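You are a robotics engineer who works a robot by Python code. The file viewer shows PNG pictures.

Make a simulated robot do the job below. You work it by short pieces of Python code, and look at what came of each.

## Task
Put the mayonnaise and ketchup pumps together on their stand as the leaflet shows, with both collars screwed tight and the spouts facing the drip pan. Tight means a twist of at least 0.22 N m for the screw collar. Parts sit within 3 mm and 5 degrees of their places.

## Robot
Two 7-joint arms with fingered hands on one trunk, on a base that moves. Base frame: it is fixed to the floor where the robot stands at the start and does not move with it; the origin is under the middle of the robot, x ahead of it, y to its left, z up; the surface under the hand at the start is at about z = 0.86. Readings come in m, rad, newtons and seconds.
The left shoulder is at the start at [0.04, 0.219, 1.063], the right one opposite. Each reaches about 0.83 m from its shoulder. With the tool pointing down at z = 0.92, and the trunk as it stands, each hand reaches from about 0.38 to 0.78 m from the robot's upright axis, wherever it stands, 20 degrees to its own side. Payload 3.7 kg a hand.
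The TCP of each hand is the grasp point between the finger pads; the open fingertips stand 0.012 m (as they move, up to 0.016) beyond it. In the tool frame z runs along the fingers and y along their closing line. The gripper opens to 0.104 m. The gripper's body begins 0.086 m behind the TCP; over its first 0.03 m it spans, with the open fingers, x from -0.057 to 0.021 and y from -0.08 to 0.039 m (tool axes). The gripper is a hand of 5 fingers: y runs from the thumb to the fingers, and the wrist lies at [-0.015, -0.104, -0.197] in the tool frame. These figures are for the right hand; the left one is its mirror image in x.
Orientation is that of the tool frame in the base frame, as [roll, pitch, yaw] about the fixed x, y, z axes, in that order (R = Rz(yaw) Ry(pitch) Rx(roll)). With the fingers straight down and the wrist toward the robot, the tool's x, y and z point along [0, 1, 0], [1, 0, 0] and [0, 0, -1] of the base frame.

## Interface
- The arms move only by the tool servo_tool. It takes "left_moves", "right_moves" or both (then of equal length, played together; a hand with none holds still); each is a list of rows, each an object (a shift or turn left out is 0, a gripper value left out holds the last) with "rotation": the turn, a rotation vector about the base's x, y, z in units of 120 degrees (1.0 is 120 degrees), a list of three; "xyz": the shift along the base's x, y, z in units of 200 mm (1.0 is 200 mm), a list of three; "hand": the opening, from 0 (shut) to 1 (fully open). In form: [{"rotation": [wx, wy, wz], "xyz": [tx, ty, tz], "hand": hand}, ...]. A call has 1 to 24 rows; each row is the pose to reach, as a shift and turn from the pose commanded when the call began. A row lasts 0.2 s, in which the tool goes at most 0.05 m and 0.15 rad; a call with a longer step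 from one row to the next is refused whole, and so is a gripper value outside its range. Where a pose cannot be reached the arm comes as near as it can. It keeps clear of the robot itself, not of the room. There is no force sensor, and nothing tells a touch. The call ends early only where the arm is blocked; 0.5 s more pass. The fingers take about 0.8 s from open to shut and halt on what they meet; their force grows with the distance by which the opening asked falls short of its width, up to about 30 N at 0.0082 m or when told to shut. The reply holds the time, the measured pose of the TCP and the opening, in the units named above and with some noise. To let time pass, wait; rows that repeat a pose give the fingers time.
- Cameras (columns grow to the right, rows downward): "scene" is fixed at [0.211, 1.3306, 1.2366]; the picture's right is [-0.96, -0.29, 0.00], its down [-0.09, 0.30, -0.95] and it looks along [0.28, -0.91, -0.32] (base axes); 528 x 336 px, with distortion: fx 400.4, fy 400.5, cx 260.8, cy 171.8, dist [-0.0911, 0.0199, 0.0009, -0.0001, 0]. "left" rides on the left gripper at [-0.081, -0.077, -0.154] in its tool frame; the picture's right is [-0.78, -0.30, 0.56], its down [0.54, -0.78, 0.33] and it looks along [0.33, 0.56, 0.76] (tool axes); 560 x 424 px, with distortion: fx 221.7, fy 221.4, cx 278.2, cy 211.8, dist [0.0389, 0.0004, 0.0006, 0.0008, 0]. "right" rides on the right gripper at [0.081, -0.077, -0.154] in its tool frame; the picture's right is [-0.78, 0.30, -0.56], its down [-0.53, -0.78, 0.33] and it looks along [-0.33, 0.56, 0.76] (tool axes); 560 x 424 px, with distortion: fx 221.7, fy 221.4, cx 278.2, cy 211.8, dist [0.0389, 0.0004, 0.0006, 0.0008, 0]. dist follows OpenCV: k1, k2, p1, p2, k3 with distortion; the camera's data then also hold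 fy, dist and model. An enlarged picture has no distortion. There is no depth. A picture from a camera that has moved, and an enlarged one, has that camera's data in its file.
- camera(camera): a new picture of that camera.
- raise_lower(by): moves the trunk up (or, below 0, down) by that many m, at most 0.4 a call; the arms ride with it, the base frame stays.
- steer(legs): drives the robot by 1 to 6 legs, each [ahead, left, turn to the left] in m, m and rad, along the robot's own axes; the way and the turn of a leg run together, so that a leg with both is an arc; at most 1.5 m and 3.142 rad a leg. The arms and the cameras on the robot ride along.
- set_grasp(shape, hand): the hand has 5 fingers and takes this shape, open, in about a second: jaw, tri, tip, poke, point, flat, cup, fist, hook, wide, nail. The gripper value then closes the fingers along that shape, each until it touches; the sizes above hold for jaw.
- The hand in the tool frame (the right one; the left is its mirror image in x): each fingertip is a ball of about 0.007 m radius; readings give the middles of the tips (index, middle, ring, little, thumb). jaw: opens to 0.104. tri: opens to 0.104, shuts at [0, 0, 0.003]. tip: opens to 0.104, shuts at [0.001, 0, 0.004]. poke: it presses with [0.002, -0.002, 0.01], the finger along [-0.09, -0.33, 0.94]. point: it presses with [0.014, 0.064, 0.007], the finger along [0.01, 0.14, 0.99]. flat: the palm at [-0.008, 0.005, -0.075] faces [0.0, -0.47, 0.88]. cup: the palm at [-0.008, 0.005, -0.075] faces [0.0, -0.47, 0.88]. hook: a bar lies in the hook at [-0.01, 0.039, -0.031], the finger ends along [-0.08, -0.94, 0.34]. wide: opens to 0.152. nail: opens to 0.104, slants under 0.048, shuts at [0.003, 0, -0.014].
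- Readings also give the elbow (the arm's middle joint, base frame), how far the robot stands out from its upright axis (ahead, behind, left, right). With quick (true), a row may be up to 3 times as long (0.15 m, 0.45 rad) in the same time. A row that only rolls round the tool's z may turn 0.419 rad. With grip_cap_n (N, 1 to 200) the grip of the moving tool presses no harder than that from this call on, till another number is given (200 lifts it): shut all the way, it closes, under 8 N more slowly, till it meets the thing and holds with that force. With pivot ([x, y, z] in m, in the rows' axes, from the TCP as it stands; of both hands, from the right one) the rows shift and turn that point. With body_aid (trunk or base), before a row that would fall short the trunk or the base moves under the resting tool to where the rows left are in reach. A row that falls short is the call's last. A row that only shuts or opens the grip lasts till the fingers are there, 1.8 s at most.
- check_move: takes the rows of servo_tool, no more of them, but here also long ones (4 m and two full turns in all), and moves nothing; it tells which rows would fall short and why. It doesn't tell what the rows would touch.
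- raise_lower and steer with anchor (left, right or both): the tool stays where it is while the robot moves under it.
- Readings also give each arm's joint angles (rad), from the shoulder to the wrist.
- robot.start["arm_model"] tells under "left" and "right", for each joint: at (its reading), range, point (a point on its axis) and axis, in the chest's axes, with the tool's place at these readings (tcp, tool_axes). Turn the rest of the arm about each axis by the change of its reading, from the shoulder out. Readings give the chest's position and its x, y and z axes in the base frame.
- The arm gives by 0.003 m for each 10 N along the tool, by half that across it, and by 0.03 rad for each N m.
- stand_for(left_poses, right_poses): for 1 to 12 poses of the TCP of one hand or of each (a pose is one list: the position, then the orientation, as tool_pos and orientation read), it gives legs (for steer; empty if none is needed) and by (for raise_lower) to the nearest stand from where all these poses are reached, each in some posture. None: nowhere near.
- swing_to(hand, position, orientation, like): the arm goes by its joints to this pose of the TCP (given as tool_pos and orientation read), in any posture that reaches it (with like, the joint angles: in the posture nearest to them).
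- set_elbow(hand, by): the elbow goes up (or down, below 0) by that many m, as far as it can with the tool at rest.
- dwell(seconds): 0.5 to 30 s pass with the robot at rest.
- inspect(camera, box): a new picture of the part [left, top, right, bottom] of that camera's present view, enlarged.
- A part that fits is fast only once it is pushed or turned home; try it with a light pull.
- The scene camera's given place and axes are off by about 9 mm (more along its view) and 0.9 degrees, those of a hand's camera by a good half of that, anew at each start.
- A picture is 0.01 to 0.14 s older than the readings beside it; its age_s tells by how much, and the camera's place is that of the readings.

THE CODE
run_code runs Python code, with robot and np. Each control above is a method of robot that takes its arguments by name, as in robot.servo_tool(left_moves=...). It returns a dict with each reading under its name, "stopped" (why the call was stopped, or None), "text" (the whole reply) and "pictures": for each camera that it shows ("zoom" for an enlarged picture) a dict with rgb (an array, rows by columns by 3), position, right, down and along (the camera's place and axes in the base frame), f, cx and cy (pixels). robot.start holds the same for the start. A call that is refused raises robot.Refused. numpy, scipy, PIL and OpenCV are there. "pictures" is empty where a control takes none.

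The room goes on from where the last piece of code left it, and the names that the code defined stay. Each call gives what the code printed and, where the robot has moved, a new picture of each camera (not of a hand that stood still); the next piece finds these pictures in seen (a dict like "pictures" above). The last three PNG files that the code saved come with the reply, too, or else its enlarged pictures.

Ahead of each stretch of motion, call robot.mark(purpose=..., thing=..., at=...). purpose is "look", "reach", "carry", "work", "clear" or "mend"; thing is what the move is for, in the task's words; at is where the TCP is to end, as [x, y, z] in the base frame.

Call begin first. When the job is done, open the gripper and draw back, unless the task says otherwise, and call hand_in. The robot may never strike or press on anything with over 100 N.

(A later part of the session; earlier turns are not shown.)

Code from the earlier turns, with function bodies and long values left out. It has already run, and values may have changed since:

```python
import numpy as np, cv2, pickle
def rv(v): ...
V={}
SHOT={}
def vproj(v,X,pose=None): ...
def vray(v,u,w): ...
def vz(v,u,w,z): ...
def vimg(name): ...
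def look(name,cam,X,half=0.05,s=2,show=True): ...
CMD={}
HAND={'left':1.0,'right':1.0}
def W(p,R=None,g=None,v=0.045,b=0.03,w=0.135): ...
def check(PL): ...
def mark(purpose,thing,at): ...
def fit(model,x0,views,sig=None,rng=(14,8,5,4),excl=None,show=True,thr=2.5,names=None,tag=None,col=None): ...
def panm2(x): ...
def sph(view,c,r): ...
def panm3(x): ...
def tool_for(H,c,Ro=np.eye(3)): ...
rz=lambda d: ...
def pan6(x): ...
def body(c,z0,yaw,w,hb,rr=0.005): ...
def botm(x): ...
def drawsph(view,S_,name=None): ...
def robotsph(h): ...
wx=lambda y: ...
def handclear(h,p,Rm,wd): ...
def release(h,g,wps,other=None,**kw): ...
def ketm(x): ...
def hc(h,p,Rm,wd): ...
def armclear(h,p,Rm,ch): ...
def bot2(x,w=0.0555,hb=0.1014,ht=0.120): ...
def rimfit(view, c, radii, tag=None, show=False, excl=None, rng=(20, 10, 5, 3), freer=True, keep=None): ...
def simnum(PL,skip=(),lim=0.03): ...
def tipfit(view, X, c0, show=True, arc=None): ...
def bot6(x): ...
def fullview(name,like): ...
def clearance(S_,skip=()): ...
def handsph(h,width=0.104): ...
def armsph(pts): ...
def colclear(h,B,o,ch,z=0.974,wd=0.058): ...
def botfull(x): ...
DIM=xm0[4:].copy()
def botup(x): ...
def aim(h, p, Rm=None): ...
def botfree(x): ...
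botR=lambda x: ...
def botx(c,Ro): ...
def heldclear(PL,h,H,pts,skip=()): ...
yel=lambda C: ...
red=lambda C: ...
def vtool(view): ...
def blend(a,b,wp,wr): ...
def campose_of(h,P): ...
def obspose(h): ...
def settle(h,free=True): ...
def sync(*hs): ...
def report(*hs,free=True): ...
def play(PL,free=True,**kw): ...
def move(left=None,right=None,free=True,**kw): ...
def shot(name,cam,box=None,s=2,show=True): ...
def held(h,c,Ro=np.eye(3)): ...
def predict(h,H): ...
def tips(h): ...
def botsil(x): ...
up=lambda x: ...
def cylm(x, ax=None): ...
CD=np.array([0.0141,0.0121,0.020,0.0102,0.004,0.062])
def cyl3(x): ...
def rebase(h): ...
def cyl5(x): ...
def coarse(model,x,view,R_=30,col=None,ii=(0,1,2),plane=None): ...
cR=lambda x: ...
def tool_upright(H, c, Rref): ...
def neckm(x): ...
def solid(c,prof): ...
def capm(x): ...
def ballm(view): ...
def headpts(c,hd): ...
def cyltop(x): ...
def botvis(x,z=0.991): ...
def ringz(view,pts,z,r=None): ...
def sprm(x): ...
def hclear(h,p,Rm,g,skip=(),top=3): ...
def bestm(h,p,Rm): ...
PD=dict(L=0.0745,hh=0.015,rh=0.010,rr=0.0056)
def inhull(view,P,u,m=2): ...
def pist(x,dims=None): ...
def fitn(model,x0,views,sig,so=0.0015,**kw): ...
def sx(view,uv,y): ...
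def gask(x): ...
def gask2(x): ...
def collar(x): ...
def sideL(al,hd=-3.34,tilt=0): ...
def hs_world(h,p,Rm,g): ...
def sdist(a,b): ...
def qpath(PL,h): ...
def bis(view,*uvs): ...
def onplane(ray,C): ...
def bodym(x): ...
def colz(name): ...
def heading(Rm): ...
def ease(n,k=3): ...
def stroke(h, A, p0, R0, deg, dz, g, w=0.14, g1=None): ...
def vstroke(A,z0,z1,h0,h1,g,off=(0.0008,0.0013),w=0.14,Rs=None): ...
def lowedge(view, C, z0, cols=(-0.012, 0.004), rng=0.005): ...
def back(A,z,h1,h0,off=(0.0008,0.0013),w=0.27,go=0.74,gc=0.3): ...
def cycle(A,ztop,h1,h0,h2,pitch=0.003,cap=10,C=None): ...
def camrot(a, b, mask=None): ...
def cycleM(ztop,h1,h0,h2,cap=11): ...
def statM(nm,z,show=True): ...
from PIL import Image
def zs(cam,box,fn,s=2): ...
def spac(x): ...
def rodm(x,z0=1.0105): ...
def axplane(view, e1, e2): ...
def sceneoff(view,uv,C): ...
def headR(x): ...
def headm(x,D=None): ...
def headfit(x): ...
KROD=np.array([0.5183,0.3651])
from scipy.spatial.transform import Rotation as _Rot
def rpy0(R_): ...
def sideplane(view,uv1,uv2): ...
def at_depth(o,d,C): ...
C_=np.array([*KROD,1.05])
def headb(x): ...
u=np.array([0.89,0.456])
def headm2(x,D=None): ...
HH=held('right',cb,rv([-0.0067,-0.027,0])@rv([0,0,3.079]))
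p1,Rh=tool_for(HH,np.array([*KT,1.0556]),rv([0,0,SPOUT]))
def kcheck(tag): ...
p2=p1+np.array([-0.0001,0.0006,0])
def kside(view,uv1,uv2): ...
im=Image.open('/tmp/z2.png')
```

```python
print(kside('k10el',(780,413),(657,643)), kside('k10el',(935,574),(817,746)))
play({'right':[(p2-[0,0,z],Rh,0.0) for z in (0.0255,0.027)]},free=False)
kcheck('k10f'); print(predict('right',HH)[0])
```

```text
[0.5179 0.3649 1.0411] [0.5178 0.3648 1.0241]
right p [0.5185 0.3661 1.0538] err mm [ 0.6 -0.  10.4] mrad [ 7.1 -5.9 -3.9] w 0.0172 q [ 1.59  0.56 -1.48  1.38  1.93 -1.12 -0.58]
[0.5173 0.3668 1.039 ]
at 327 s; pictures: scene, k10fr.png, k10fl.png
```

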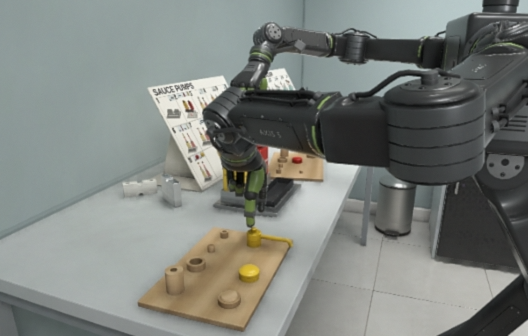

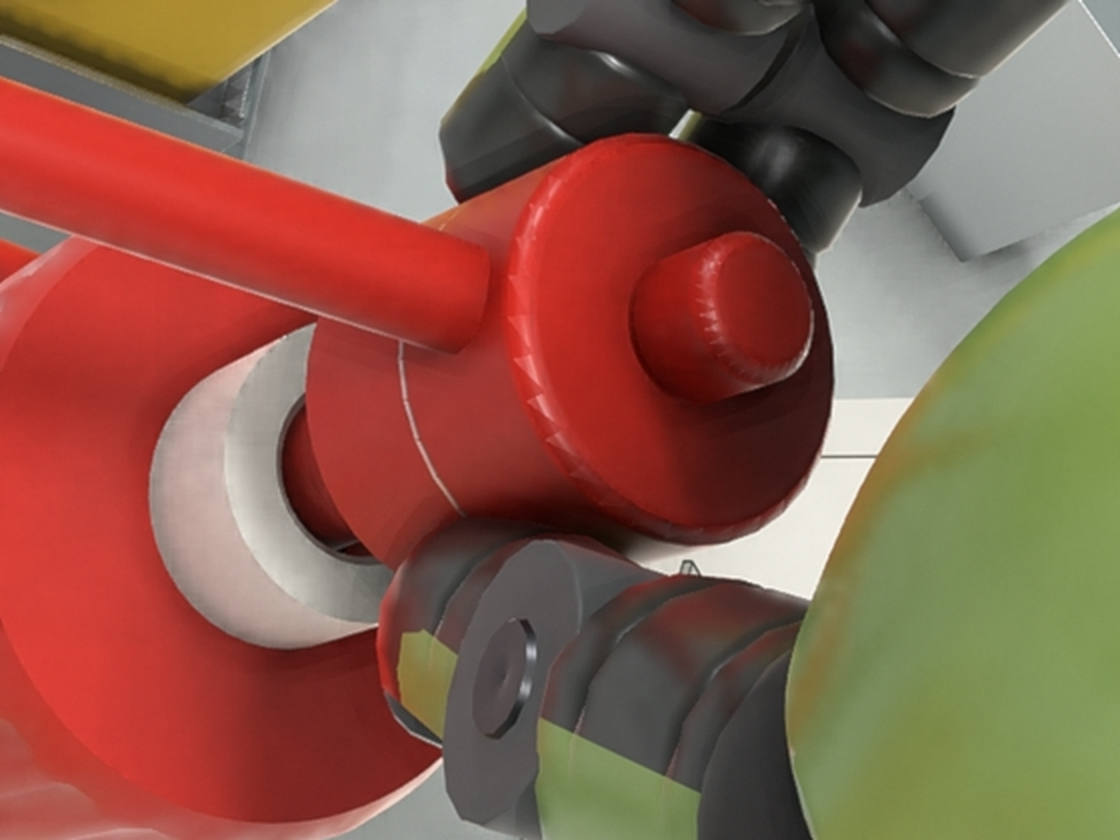

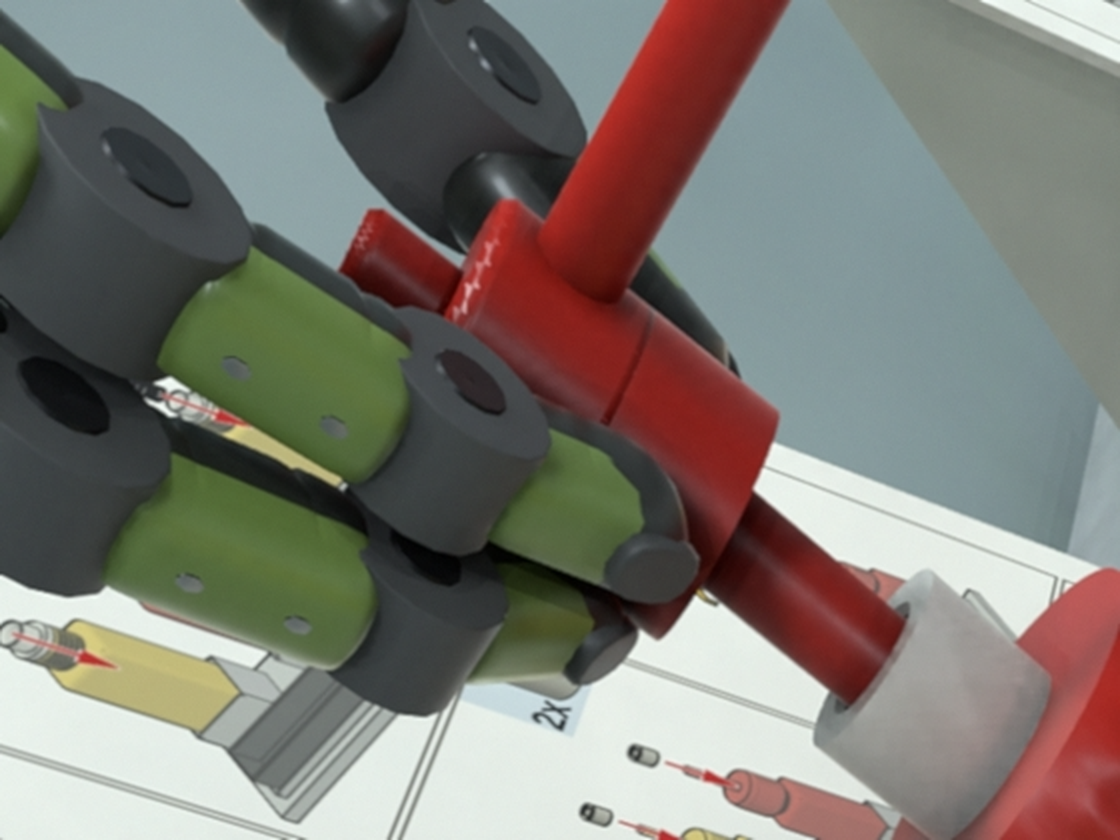

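```python
zf=1.0548
pp=np.array([p2[0],p2[1],0])
mark('work','ketchup spout head',[p2[0],p2[1],zf+0.003])
play({'right':[(pp+[0,0,z],Rh,0.0) for z in (1.048,1.053,zf+0.001,zf+0.003)]},free=False)
kcheck('k10g'); print(predict('right',HH)[0])
```

```text
right p [0.5179 0.3661 1.0577] err mm [ 0.  -0.  -0.1] mrad [-3.1  1.6 -2.5] w 0.0162 q [ 1.61  0.56 -1.49  1.39  1.94 -1.13 -0.56]
[0.5166 0.3666 1.0429]
at 328 s; pictures: scene, right, k10gr.png, k10gl.png
```

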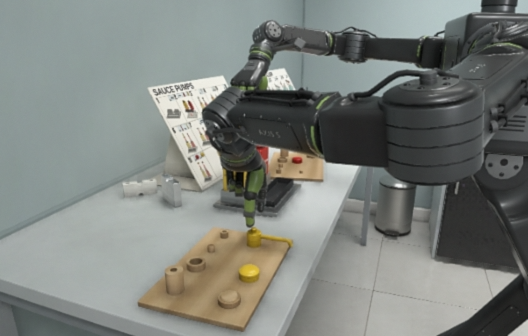

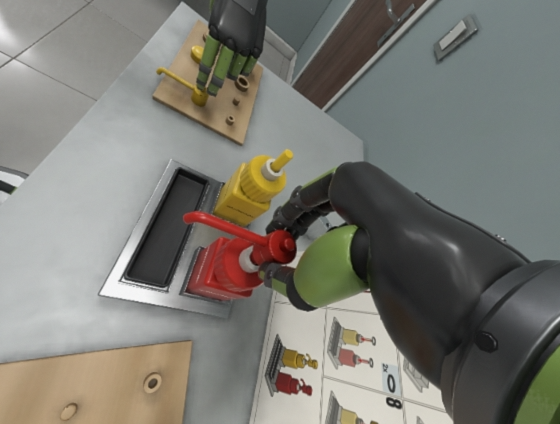

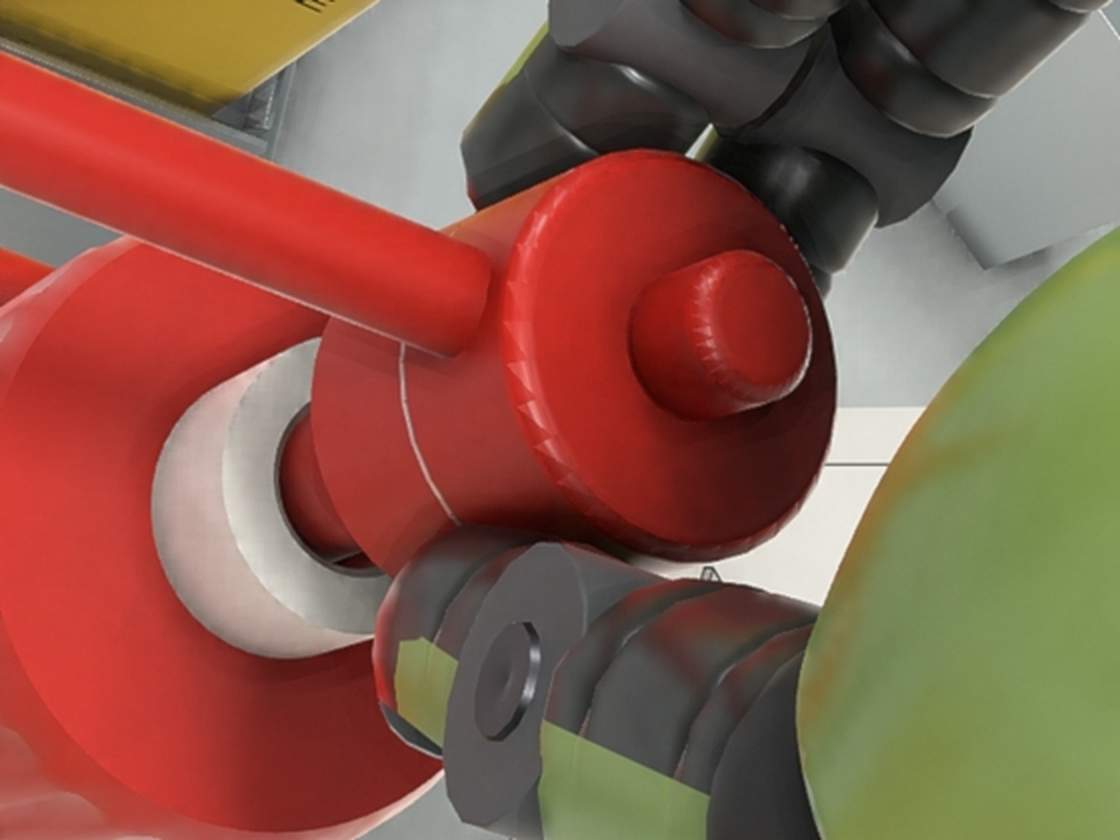

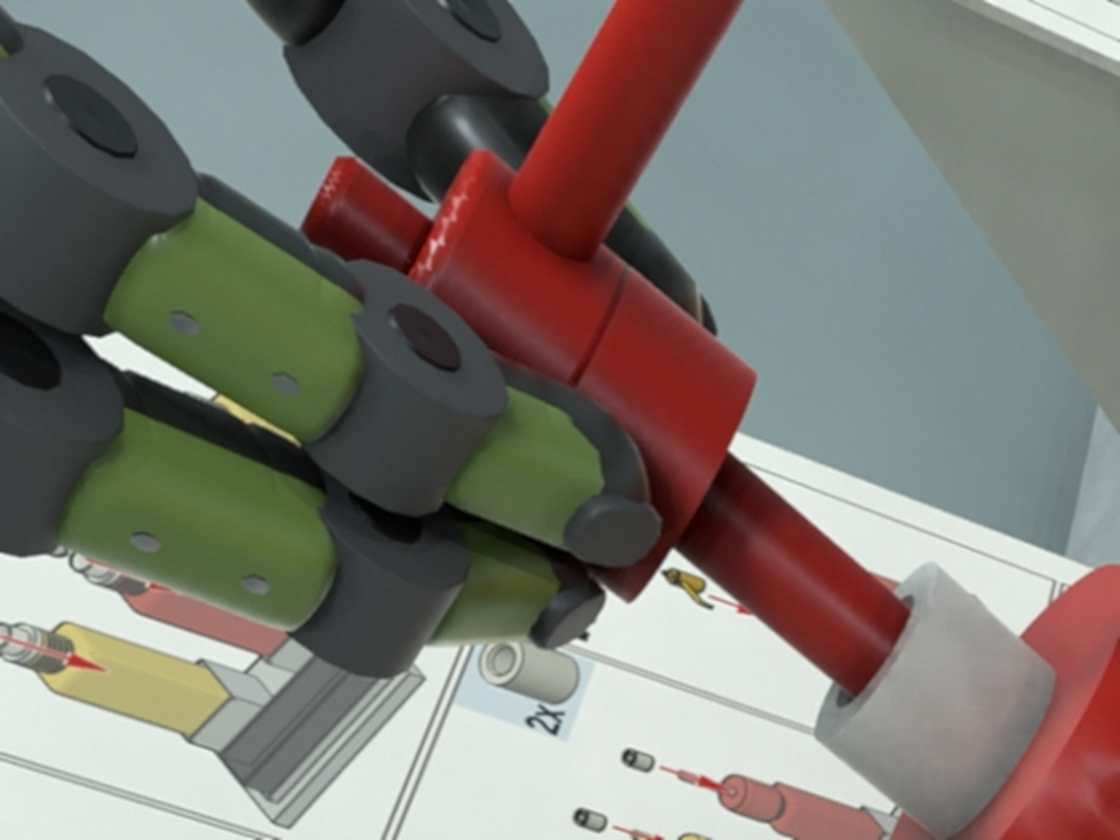

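```python
def avgshot(name,cam,X,half,N=8):
    look(name,cam,X,half=half,show=False)
    v=V[name]
    return v
v=avgshot('t0','left',np.array([*KROD,1.036]),0.016)
print(type(v), list(v.keys()) if isinstance(v,dict) else v)
print(SHOT.keys() if isinstance(SHOT,dict) and len(SHOT)<10 else type(SHOT))
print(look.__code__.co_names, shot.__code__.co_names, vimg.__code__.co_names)
```

```text
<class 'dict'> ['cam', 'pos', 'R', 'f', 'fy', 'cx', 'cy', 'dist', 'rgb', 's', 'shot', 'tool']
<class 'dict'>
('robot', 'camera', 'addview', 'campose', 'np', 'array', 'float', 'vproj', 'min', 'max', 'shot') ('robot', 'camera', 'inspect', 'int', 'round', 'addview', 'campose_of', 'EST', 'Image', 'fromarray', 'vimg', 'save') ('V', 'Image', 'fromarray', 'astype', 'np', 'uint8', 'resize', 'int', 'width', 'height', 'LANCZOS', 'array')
at 328 s; pictures: 1063_zoom.png
```

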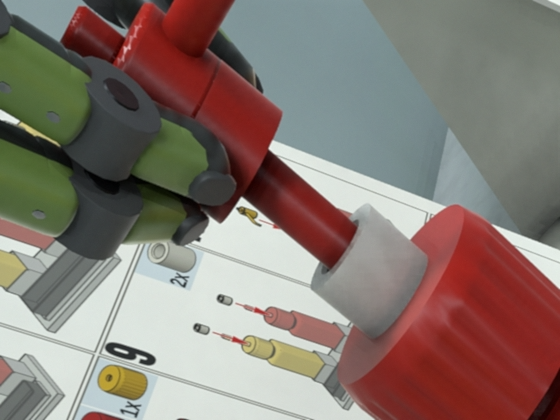

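```python
import cv2
from scipy.ndimage import map_coordinates, gaussian_filter
def unwrap(view,xy,zr=(1.025,1.043),r=0.006,ang=(-60,60),img=None):
    v=V[view]; cam=np.array(vray(view,500,400)[0])
    a0=np.arctan2(cam[1]-xy[1],cam[0]-xy[0])
    zs_=np.arange(zr[1],zr[0],-0.0001); an=a0+np.radians(np.arange(ang[0],ang[1],1.0))
    P_=np.stack([xy[0]+r*np.cos(an)[None,:]+0*zs_[:,None],xy[1]+r*np.sin(an)[None,:]+0*zs_[:,None],zs_[:,None]+0*an[None,:]],-1).reshape(-1,3)
    uv=vproj(view,P_); im=np.asarray(vimg(view) if img is None else img).astype(float)
    return map_coordinates(im[...,0],[uv[:,1],uv[:,0]],order=1).reshape(len(zs_),len(an))
def enh(U):
    D=np.log(U+5); D=D-D.mean(0,keepdims=True); D=gaussian_filter(D,2.5)-gaussian_filter(D,(22,22)); return np.clip(128+D/0.03*128,0,255).astype(np.uint8)
acc=[]
for i in range(10):
    look('t0','left',np.array([*KROD,1.055]),half=0.04,show=False); acc.append(unwrap('t0',(0.5171,0.3645),zr=(1.025,1.052)))
Ug=np.mean(acc,0)
pan=[enh(unwrap('k10bl',(0.5171,0.3645),zr=(1.025,1.052))),enh(unwrap('k10l',(0.5172,0.3645),zr=(1.025,1.052))),enh(unwrap('k10el',(0.5179,0.3649),zr=(1.025,1.052))),enh(unwrap('k10fl',(0.5182,0.365),zr=(1.025,1.052))),enh(acc[0]),enh(Ug)]
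Image.fromarray(np.hstack([np.pad(p,((0,0),(0,6))) for p in pan])).resize((126*6*2,270*2)).save('/tmp/z1.png')
```

```text
at 328 s; pictures: z1.png
```

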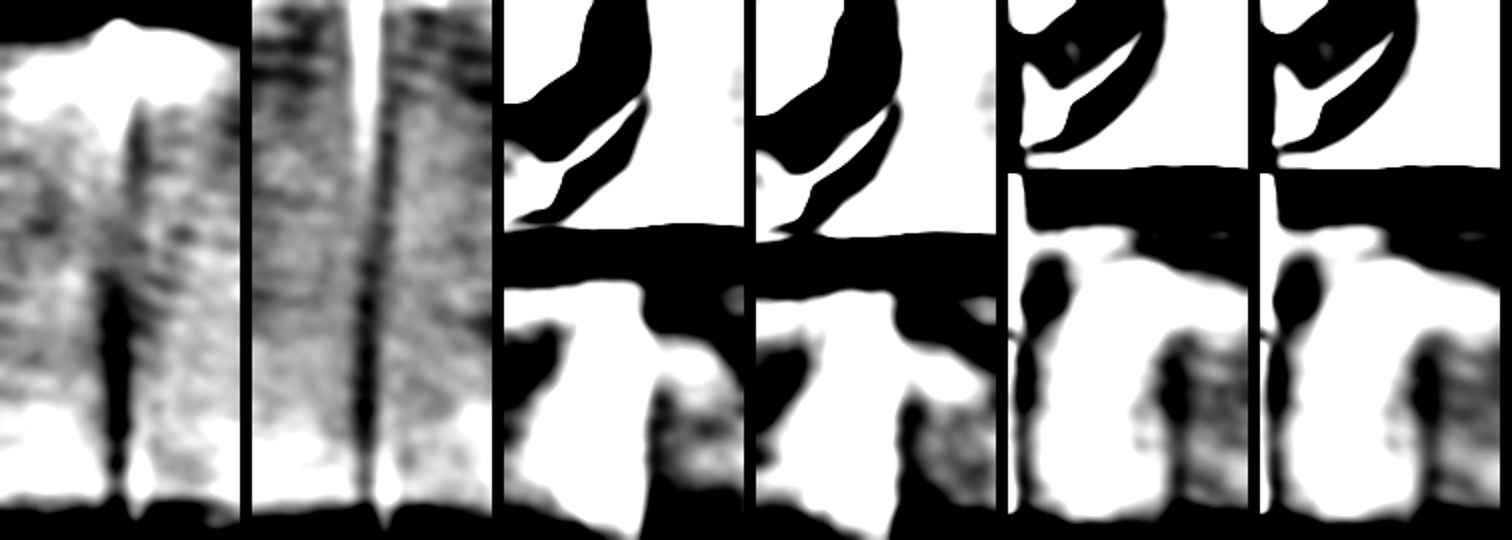

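```python
print(PD,CD, DIM if 'DIM' in globals() else None)
print([ (e[0],np.round(e[1].min(0),4),np.round(e[1].max(0),4)) for e in pist(np.array([0,0,1.053,0,0]))])
print(kside('k10gl',(756,374),(628,602)), kside('k10gl',(935,564),(816,735)))
```

```text
{'L': 0.0744, 'hh': 0.015, 'rh': 0.0101, 'rr': 0.0056} [0.0141 0.0121 0.02   0.0102 0.004  0.064 ] [0.0555 0.12   0.0173 0.0165 0.0194]
[('hull', array([-0.0101, -0.0101,  1.053 ]), array([0.0101, 0.0101, 1.068 ])), ('hull', array([-0.0056, -0.0056,  1.068 ]), array([0.0056, 0.0056, 1.1274]))]
[0.5162 0.364  1.0441] [0.5166 0.3642 1.024 ]
at 328 s; pictures: none, as the robot has not moved
```

```python
mark('work','ketchup spout head',[p2[0],p2[1],1.0695])
play({'right':[(pp+[0,0,z],Rh,0.0) for z in (1.061,1.064,1.067,1.0695)]},free=False)
kcheck('k10h'); print(predict('right',HH)[0])
```

```text
right p [0.5183 0.3653 1.0687] err mm [ 0.4 -0.8 -0.8] mrad [-2.7  3.6 -3. ] w 0.0161 q [ 1.62  0.56 -1.48  1.38  1.94 -1.15 -0.56]
[0.517  0.3658 1.0539]
at 329 s; pictures: scene, right, k10hr.png, k10hl.png
```

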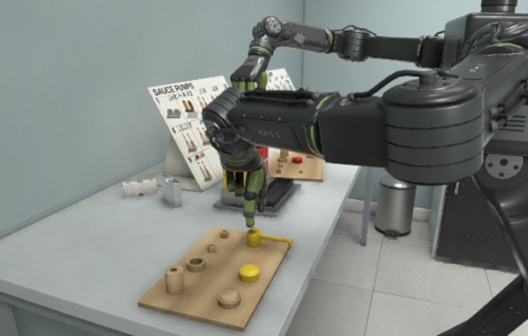

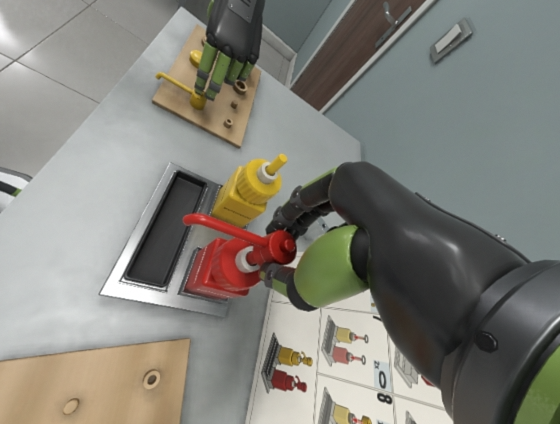

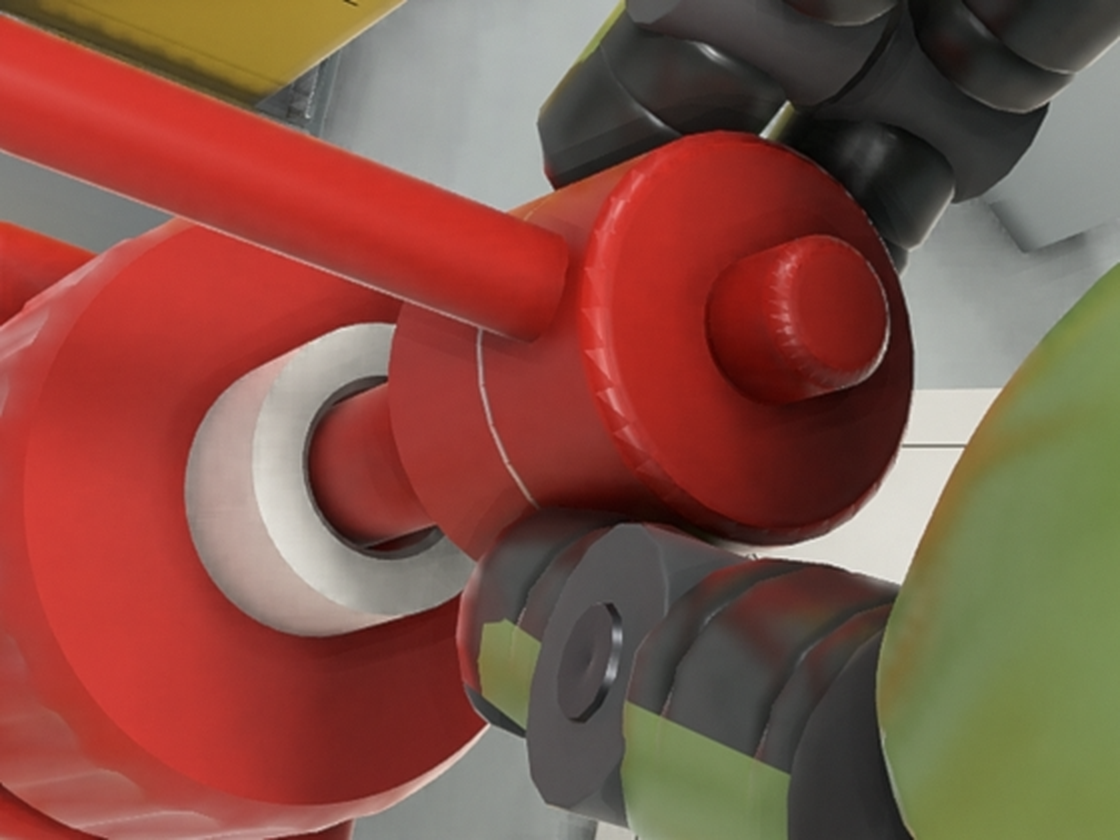

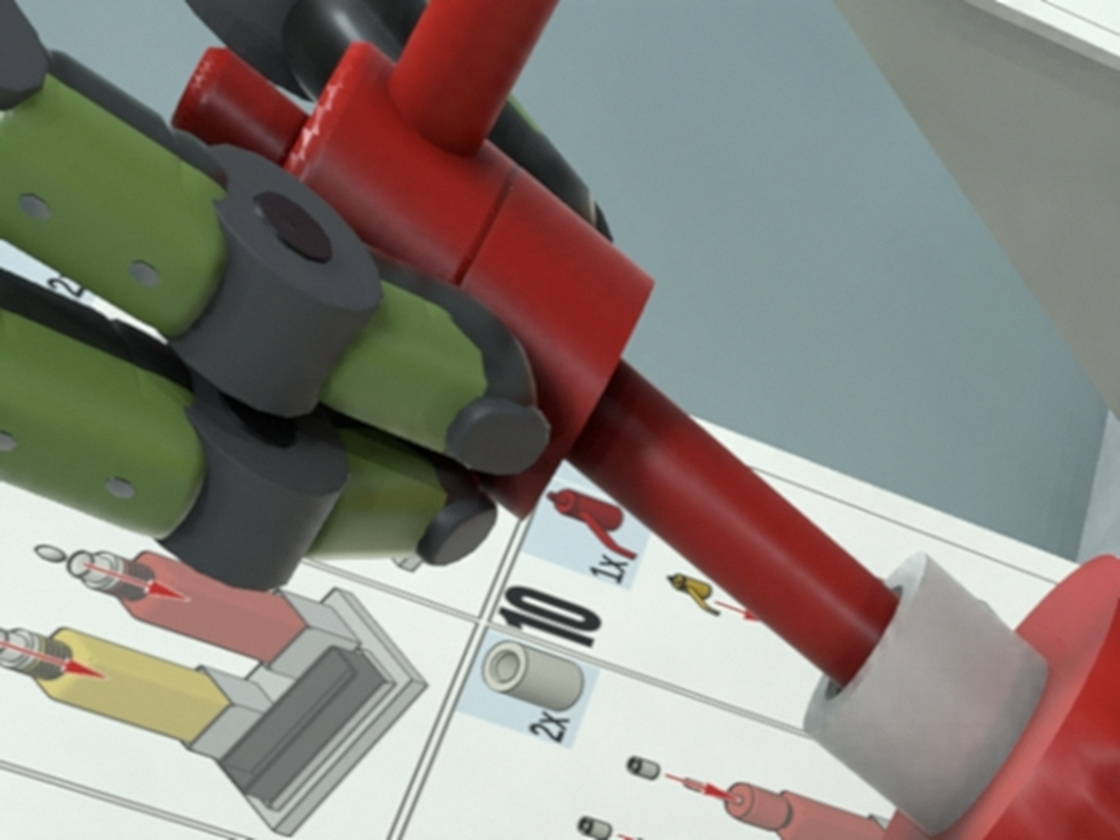

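```python
print(kside('k10hl',(654,283),(522,517)), kside('k10hl',(922,552),(805,722)))
mark('carry','ketchup spout head',[p2[0],p2[1],1.0535])
pp2=pp+np.array([-0.0003,0.0003,0])
play({'right':[(pp2+[0,0,z],Rh,0.0) for z in (1.067,1.063,1.059,1.056,1.0535)]},free=False)
kcheck('k10i'); look('k10j','right',np.array([0.47,0.38,0.98]),half=0.12)
c0,R0_=predict('right',HH); print(c0)
h3=fit(headm,[c0[0],c0[1],1.0412,-0.012,0,3.08],['k10ir'],sig=[0.003,0.003,0.0003,0.03,0.03,0.1],rng=(14,8,5,4),show=False); print(np.degrees(h3[5]))
```

```text
[0.5162 0.364  1.0551] [0.5164 0.3641 1.0266]
right p [0.517  0.3663 1.0543] err mm [-0.5 -0.1  0.8] mrad [-1.3  0.8 -3.4] w 0.0161 q [ 1.59  0.57 -1.48  1.4   1.93 -1.13 -0.56]
[0.5158 0.3669 1.0396]
fit [0.5146 0.3669 1.0415 0.0002 0.0521 3.1136] sd [0.0001 0.0001 0.0001 0.0024 0.0024 0.0014] n [372] inl 0.78
178.39439780775163
at 331 s; pictures: scene, right, k10ir.png, k10il.png, k10j.png
```

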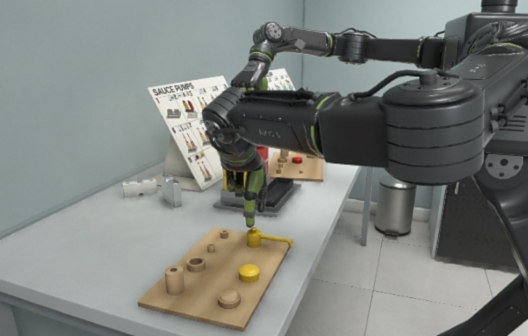

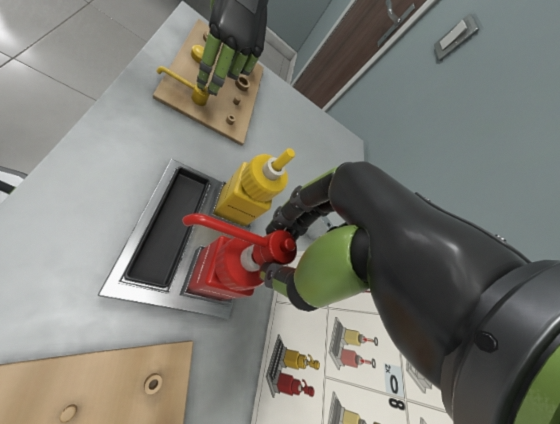

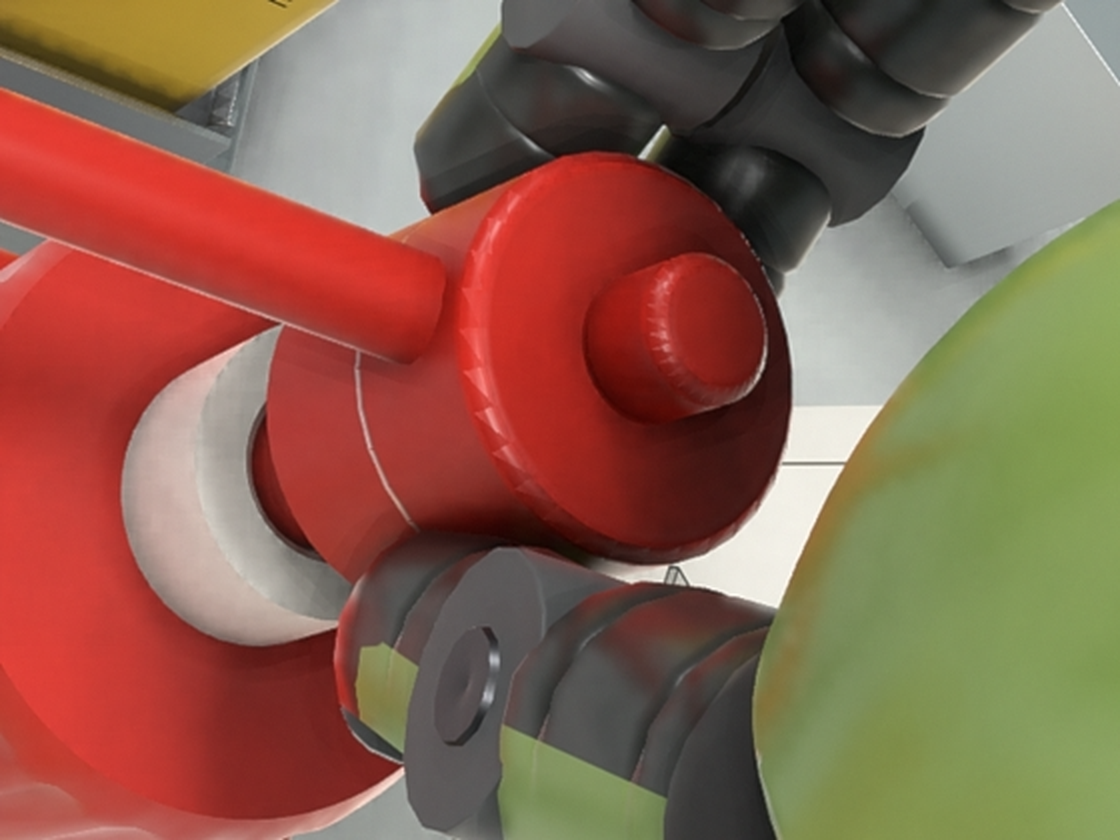

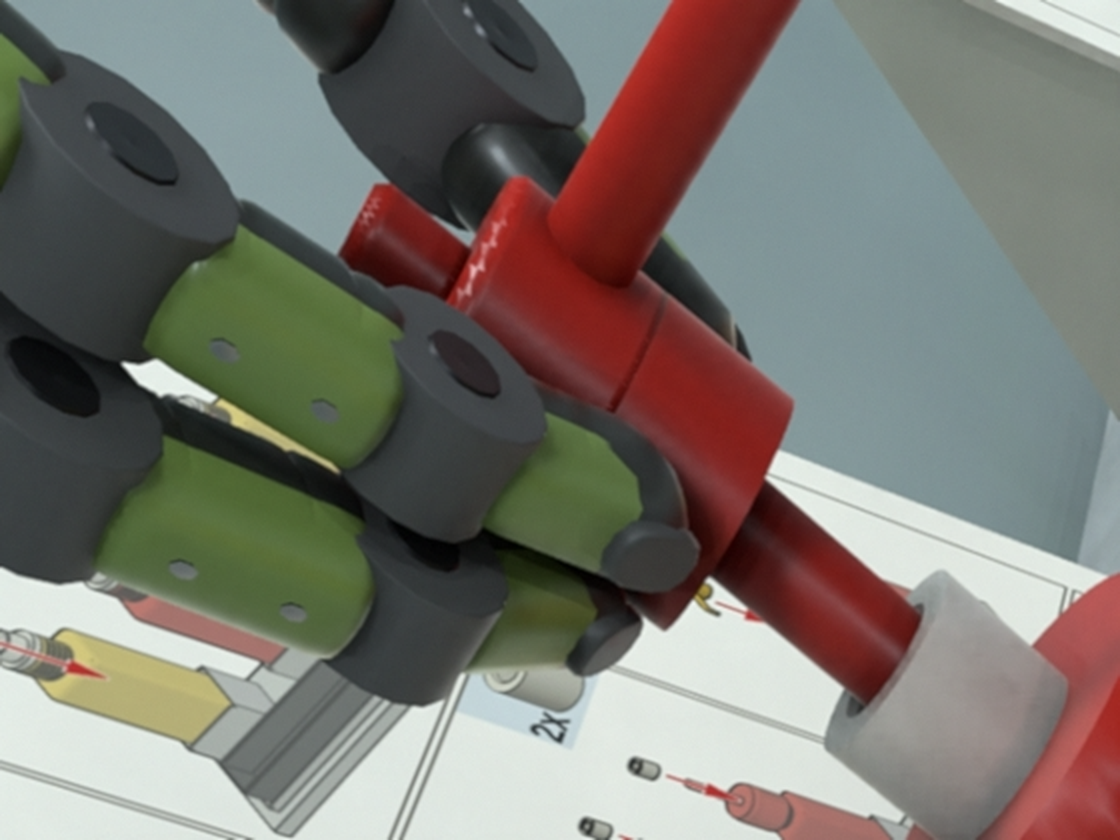

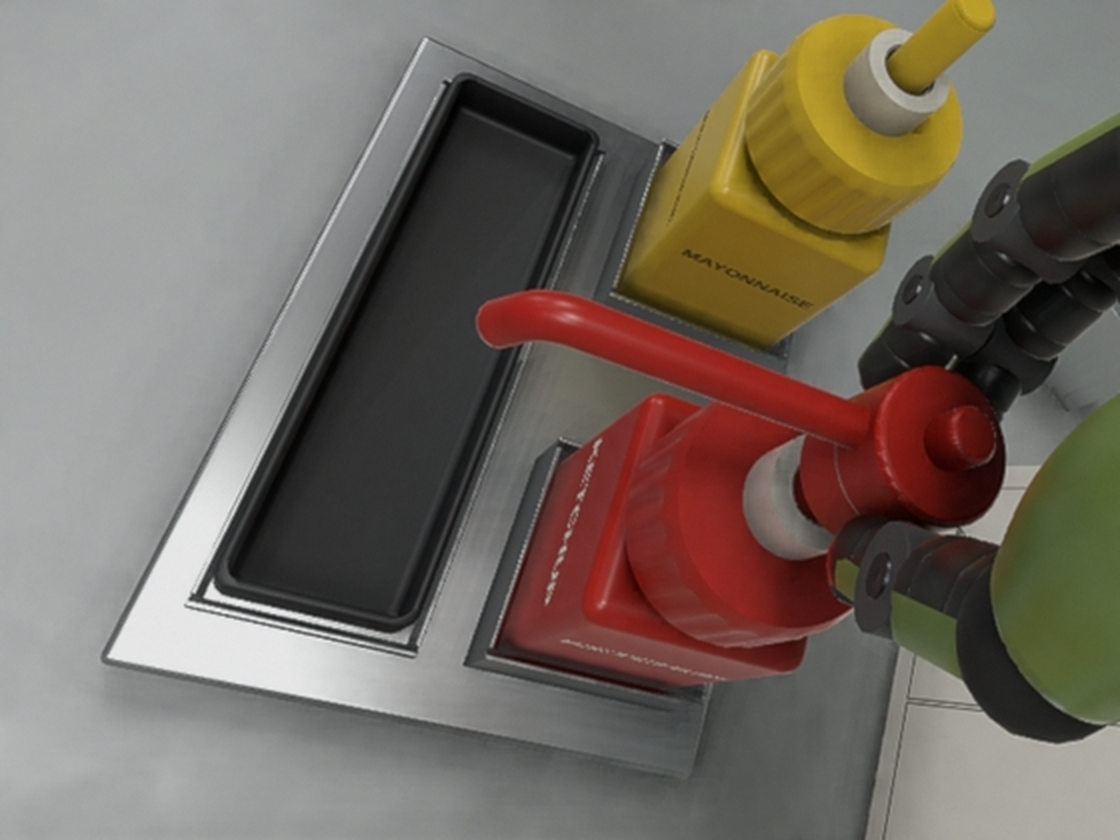

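```python
hb=kside('k10il',(794,402),(667,630)); print(hb,kside('k10il',(944,571),(826,742)))
hl=fit(headb,[*hb,0,0,3.08],['k10il'],sig=[0.002,0.002,0.002,0.03,0.03,0.001],rng=(12,8,5,4),show=False); print('tilt u',np.array([hl[4],-hl[3]])@u)
hj=fit(headm,[0.5155,0.3669,1.0412,-0.012,0.02,3.09],['k10j'],sig=[0.003,0.003,0.0003,0.03,0.03,0.1],rng=(10,8,5,4),tag='f1'); print(np.degrees(hj[5]))
hj2=fit(headm,[0.5155,0.3669,1.0412,-0.012,0.02,3.09],['k10j'],sig=[0.003,0.003,0.0003,0.002,0.002,0.1],rng=(10,8,5,4),show=False); print(np.degrees(hj2[5]))
a_=vz('k10j',426,37,0.870); b_=vz('k10j',104,658,0.870); print(a_,b_,np.degrees(np.arctan2(*(a_-b_)[1::-1]))+90)
```

```text
[0.5159 0.3639 1.0412] [0.5165 0.3642 1.0241]
fit [ 0.5157  0.3636  1.0416 -0.0096  0.0472  3.08  ] sd [0.0005 0.0011 0.0001 0.0044 0.0042 0.001 ] n [115] inl 0.70
tilt u 0.04632356445003887
f1 [ 0.5146  0.367   1.0412 -0.0045  0.0556  3.1113] sd [0.0002 0.0002 0.0002 0.008  0.0083 0.0041] n [188] inl 0.80
178.26226910047544
fit [ 0.5151  0.3668  1.0413 -0.0118  0.0205  3.0974] sd [0.0002 0.0001 0.0002 0.002  0.002  0.0021] n [190] inl 0.82
177.46873916975377
[0.4115 0.5329 0.87  ] [0.3996 0.3252 0.87  ] 176.7182189861436
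at 331 s; pictures: f1.png
```

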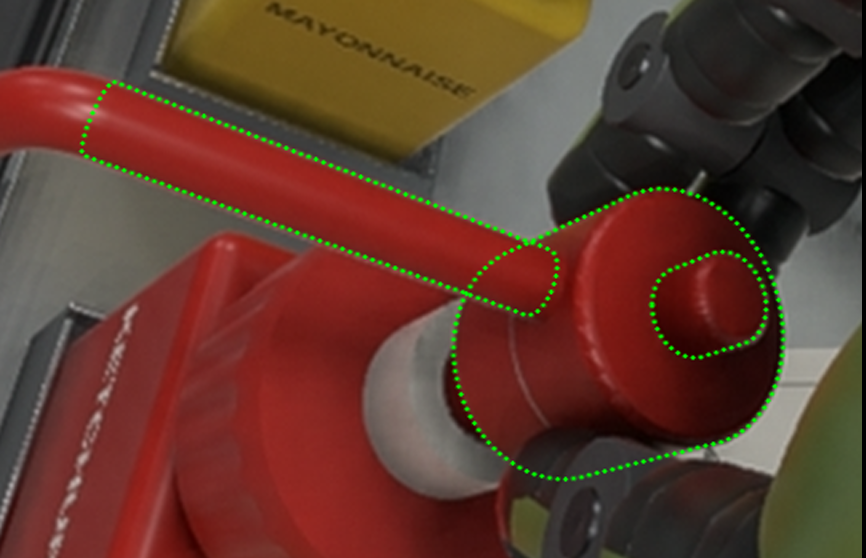

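```python
for v,(a1,a2),(r1,r2),(r3,r4) in [('k10bl',((639,279),(501,508)),((638,384),(574,470)),((912,618),(852,708))),
   ('k10cl',((724,364),(590,590)),((696,441),(641,535)),((909,622),(851,709))),
   ('k10dl',((746,388),(612,600)),((717,458),(662,550)),((903,616),(846,702))),
   ('k10el',((780,413),(657,643)),((753,492),(704,588)),((909,622),(851,709))),
   ('k10gl',((756,374),(628,602)),((727,452),(676,548)),((910,611),(852,697))),
   ('k10hl',((654,283),(522,517)),((621,358),(565,459)),((897,598),(839,686))),
   ('k10il',((794,402),(667,630)),((766,477),(716,577)),((920,612),(864,706)))]:
    hb=kside(v,a1,a2); hl=fit(headb,[*hb,0,0.02,3.08],[v],sig=[0.001,0.001,0.002,0.03,0.03,0.001],rng=(12,8,5,4),show=False,tag='')
    t=kside(v,r1,r2); b=kside(v,r3,r4)
    print(v,'head tilt %.3f'%(np.array([hl[4],-hl[3]])@u),'rod tilt %.3f'%((t-b)[:2]@u/(t-b)[2]),'head-rod lat mm %.2f'%((hb-t)[:2]@u*1e3))
```

```text
fit [ 0.5164  0.3653  1.0568 -0.0129  0.0079  3.08  ] sd [0.0003 0.0007 0.     0.0031 0.0037 0.001 ] n [128] inl 0.65
k10bl head tilt 0.013 rod tilt -0.008 head-rod lat mm -0.16
fit [ 0.5171  0.3657  1.0482 -0.0177  0.0071  3.08  ] sd [0.0003 0.0007 0.0001 0.0034 0.0039 0.001 ] n [132] inl 0.60
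k10cl head tilt 0.014 rod tilt 0.003 head-rod lat mm -0.03
fit [0.518  0.365  1.0452 0.0004 0.0118 3.08  ] sd [0.0004 0.0007 0.0001 0.0037 0.0039 0.001 ] n [126] inl 0.66
k10dl head tilt 0.010 rod tilt 0.002 head-rod lat mm -0.03
fit [ 0.5177  0.3646  1.0414 -0.0127  0.0602  3.08  ] sd [0.0004 0.0008 0.0001 0.0039 0.0041 0.001 ] n [119] inl 0.64
k10el head tilt 0.059 rod tilt 0.011 head-rod lat mm -0.21
fit [ 0.5158  0.3641  1.0444 -0.008   0.0501  3.08  ] sd [0.0004 0.0007 0.0001 0.0039 0.004  0.001 ] n [118] inl 0.72
k10gl head tilt 0.048 rod tilt -0.008 head-rod lat mm -0.24
fit [ 0.516   0.364   1.0555 -0.0086  0.0435  3.08  ] sd [0.0004 0.0008 0.     0.0029 0.0036 0.001 ] n [124] inl 0.69
k10hl head tilt 0.043 rod tilt -0.001 head-rod lat mm -0.25
fit [ 0.5156  0.3637  1.0416 -0.0093  0.0478  3.08  ] sd [0.0004 0.0007 0.0001 0.0037 0.004  0.001 ] n [114] inl 0.73
k10il head tilt 0.047 rod tilt -0.020 head-rod lat mm -0.09
at 331 s; pictures: none, as the robot has not moved
```

```python
pc,Rc=CMD['right'][0].copy(),CMD['right'][1].copy()
piv=np.array([0.5153,0.3668,1.047])
dR=rv([0,0,np.radians(-1.3)])@rv([0.002,-0.05,0])
def about(p,R_,piv,dR,t):
    D=rv(_Rot.from_matrix(dR).as_rotvec()*t); return piv+D@(p-piv),D@R_
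rows=[]
for t,dz in ((0.35,0),(0.7,-0.001),(1,-0.002),(1,-0.003)):
    p_,R_=about(pc,Rc,piv,dR,t); rows.append((p_+np.array([0.0009*t,0,dz]),R_,0.0))
mark('work','ketchup spout head',rows[-1][0].tolist())
play({'right':rows},free=False)
kcheck('k10k')
```

```text
Traceback (most recent call last):
  File "code247", line 10, in <module>
    play({'right':rows},free=False)
    ~~~~^^^^^^^^^^^^^^^^^^^^^^^^^^^
TypeError: 'list' object is not callable
at 331 s; pictures: none, as the robot has not moved
```

```python
MYROWS=rows
import dis,gc,types
fs=[o for o in gc.get_objects() if isinstance(o,types.FunctionType) and o.__name__=='rows']; print(fs)
dis.dis(play)
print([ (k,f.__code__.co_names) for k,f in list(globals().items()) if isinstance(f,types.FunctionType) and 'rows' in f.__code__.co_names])
```

```text
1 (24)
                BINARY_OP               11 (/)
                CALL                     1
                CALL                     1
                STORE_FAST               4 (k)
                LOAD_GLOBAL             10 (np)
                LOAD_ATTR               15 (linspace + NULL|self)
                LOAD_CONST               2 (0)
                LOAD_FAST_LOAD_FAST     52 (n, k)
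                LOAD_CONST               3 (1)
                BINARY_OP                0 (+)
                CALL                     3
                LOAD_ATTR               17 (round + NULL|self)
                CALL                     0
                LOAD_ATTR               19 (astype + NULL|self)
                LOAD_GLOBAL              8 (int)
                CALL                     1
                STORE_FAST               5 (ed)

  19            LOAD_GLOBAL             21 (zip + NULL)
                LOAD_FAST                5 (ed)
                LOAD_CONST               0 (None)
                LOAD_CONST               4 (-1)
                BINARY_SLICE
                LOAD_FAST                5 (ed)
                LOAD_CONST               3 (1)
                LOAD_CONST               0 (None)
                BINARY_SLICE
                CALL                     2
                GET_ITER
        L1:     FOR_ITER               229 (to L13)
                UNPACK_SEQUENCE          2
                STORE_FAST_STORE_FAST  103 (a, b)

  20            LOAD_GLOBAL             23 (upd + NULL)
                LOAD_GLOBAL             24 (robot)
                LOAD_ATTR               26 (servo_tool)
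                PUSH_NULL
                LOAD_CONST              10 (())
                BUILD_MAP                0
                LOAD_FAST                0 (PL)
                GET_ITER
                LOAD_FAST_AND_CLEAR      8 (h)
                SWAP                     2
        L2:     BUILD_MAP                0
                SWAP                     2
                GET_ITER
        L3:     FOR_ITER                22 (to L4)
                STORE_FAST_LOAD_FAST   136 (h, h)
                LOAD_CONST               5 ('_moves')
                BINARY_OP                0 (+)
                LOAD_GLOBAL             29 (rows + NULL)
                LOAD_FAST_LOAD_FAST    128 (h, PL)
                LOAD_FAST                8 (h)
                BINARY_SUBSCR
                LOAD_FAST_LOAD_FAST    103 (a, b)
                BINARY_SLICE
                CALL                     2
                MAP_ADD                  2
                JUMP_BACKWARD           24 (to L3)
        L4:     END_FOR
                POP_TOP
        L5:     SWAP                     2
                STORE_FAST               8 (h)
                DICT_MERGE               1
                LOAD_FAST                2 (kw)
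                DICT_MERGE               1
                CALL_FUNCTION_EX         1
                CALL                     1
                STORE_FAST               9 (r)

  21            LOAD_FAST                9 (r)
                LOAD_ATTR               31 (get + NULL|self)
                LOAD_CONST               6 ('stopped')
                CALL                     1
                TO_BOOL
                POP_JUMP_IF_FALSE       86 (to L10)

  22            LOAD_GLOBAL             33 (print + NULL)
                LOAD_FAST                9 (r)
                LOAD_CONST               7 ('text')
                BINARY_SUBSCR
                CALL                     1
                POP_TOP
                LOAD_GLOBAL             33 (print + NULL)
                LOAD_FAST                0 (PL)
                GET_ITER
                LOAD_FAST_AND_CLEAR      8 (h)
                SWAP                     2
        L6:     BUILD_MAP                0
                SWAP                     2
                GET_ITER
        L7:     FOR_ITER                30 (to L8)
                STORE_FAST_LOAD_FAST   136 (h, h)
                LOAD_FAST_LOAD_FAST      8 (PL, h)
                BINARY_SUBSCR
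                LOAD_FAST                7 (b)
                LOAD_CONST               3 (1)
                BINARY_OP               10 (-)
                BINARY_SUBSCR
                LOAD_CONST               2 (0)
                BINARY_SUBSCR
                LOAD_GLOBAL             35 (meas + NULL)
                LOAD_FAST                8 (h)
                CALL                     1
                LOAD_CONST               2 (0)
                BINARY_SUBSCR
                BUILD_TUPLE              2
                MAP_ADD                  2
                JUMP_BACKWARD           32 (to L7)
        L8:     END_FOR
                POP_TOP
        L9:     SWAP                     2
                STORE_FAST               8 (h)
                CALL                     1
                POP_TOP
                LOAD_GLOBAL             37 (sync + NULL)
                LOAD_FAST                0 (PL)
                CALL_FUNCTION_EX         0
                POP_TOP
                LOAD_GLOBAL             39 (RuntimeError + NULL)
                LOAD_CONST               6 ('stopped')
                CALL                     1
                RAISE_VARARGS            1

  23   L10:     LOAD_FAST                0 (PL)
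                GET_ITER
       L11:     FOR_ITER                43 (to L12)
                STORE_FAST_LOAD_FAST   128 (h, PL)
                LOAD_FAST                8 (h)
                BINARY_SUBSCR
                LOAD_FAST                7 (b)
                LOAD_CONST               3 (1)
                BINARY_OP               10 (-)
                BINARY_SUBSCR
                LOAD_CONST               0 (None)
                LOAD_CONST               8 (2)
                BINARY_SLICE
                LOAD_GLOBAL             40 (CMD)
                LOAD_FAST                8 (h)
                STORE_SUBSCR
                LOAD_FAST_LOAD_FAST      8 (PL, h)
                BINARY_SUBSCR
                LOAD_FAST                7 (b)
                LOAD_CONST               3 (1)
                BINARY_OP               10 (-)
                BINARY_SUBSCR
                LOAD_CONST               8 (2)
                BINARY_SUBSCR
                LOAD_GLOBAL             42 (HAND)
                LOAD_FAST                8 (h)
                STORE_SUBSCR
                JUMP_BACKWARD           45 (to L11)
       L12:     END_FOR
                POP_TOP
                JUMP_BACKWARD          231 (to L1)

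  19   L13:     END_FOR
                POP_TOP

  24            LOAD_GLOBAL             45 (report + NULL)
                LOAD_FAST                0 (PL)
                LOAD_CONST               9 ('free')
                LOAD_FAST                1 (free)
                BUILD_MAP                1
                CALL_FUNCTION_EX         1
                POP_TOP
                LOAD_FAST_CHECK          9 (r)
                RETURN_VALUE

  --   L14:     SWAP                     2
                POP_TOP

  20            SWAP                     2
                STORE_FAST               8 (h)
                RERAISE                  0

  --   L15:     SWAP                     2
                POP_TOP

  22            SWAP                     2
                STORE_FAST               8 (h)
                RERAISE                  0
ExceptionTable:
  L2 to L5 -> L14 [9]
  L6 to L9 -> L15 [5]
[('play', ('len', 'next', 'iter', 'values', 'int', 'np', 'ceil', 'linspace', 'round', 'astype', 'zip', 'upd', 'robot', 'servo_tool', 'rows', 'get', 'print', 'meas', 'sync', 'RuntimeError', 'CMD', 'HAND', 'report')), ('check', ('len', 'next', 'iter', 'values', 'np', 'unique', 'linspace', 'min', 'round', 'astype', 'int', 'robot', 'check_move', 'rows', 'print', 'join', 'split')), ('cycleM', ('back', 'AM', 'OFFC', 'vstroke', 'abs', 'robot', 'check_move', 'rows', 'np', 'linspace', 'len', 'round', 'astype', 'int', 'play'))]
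at 331 s; pictures: none, as the robot has not moved
```

```python
def rows(h,lst):
    p0,R0=CMD[h][0],CMD[h][1]
    return [{'rotation':(_Rot.from_matrix(R_@R0.T).as_rotvec()/np.radians(120)).tolist(),'xyz':((np.array(p_)-p0)/0.2).tolist(),'hand':float(np.clip(g_,0,1))} for p_,R_,g_ in lst]
for r_ in rows('right',MYROWS): print({k:np.round(v,4) for k,v in r_.items()})
check({'right':MYROWS})
need=set()
for k,f in list(globals().items()):
    if isinstance(f,types.FunctionType) and f.__globals__ is globals():
        for ins in dis.get_instructions(f):
            if ins.opname=='LOAD_GLOBAL' and 'NULL' in ins.argrepr: need.add(ins.argval)
import builtins
print([n_ for n_ in need if not callable(globals().get(n_,getattr(builtins,n_,None)))])
FUNCS={k:f for k,f in globals().items() if isinstance(f,types.FunctionType)}
print(sorted(k for k in FUNCS if len(k)<=4))
```

```text
{'rotation': array([ 0.0002, -0.0084, -0.0038]), 'xyz': array([ 0.001 , -0.0001,  0.0002]), 'hand': np.float64(0.0)}
{'rotation': array([ 0.0005, -0.0167, -0.0076]), 'xyz': array([ 0.002 , -0.0002, -0.0046]), 'hand': np.float64(0.0)}
{'rotation': array([ 0.0007, -0.0239, -0.0108]), 'xyz': array([ 0.0028, -0.0003, -0.0095]), 'hand': np.float64(0.0)}
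{'rotation': array([ 0.0007, -0.0239, -0.0108]), 'xyz': array([ 0.0028, -0.0003, -0.0145]), 'hand': np.float64(0.0)}
4 rows: every row is in reach
[]
['W', '_ang', '_dec', '_hs', '_hs2', '_rod', 'aik', 'aim', 'ba', 'back', 'bis', 'body', 'bot2', 'bot6', 'botR', 'botm', 'botx', 'cR', 'capm', 'circ', 'colz', 'cyl3', 'cyl5', 'cylm', 'down', 'draw', 'ease', 'enh', 'eul', 'fimg', 'fit', 'fitn', 'fk', 'gask', 'grip', 'hc', 'held', 'ik', 'ketm', 'lin', 'look', 'mark', 'meas', 'mmpx', 'move', 'obs', 'onz', 'pan6', 'panm', 'pist', 'plan', 'play', 'proj', 'quad', 'ray', 'rect', 'red', 'rodm', 'rotv', 'rows', 'rpy0', 'rv', 'rz', 'save', 'seg', 'shot', 'sim', 'simq', 'spac', 'sph', 'sprm', 'sx', 'sync', 'tips', 'tri', 'up', 'upd', 'vh', 'vimg', 'vray', 'vtri', 'vy', 'vz', 'wx', 'yel', 'z2', 'zoom', 'zs']
at 331 s; pictures: scene
```

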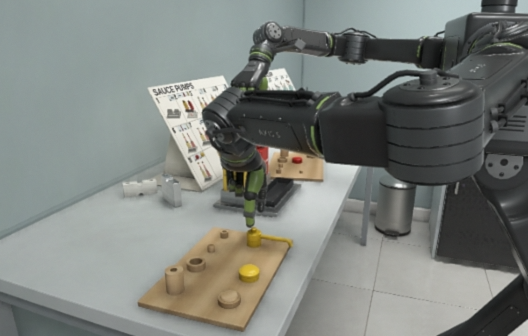

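```python
mark('work','ketchup spout head',MYROWS[-1][0].tolist())
play({'right':MYROWS},free=False)
kcheck('k10k')
def ktilt(v,z=1.0412):
    hl=fit(headb,[0.5165,0.3642,z,0,0.01,3.08],[v],sig=[0.002,0.002,0.002,0.03,0.03,0.001],rng=(16,10,5,4),show=False,tag='')
    print('head tilt %.3f'%(np.array([hl[4],-hl[3]])@u),'lat %.4f'%(hl[:2]@u)); return hl
ktilt('k10kl')
h3=fit(headm,[0.5157,0.3669,1.0412,-0.012,0.01,3.085],['k10kr'],sig=[0.003,0.003,0.0003,0.03,0.03,0.1],rng=(16,10,5,4),show=False); print(np.degrees(h3[5]))
```

```text
right p [0.5176 0.3668 1.0543] err mm [-0.5  0.4  3.7] mrad [2.8 1.  0.3] w 0.0155 q [ 1.61  0.59 -1.51  1.45  1.9  -1.06 -0.54]
fit [ 0.5171  0.3652  1.0415 -0.0025  0.0352  3.08  ] sd [0.0005 0.0011 0.0001 0.0045 0.0043 0.001 ] n [118] inl 0.70
head tilt 0.032 lat 0.6268
fit [ 0.5158  0.3676  1.042  -0.0013  0.0414  3.1184] sd [0.0001 0.0001 0.0001 0.0023 0.0025 0.0015] n [386] inl 0.80
178.6700843668706
at 332 s; pictures: scene, k10kr.png, k10kl.png
```

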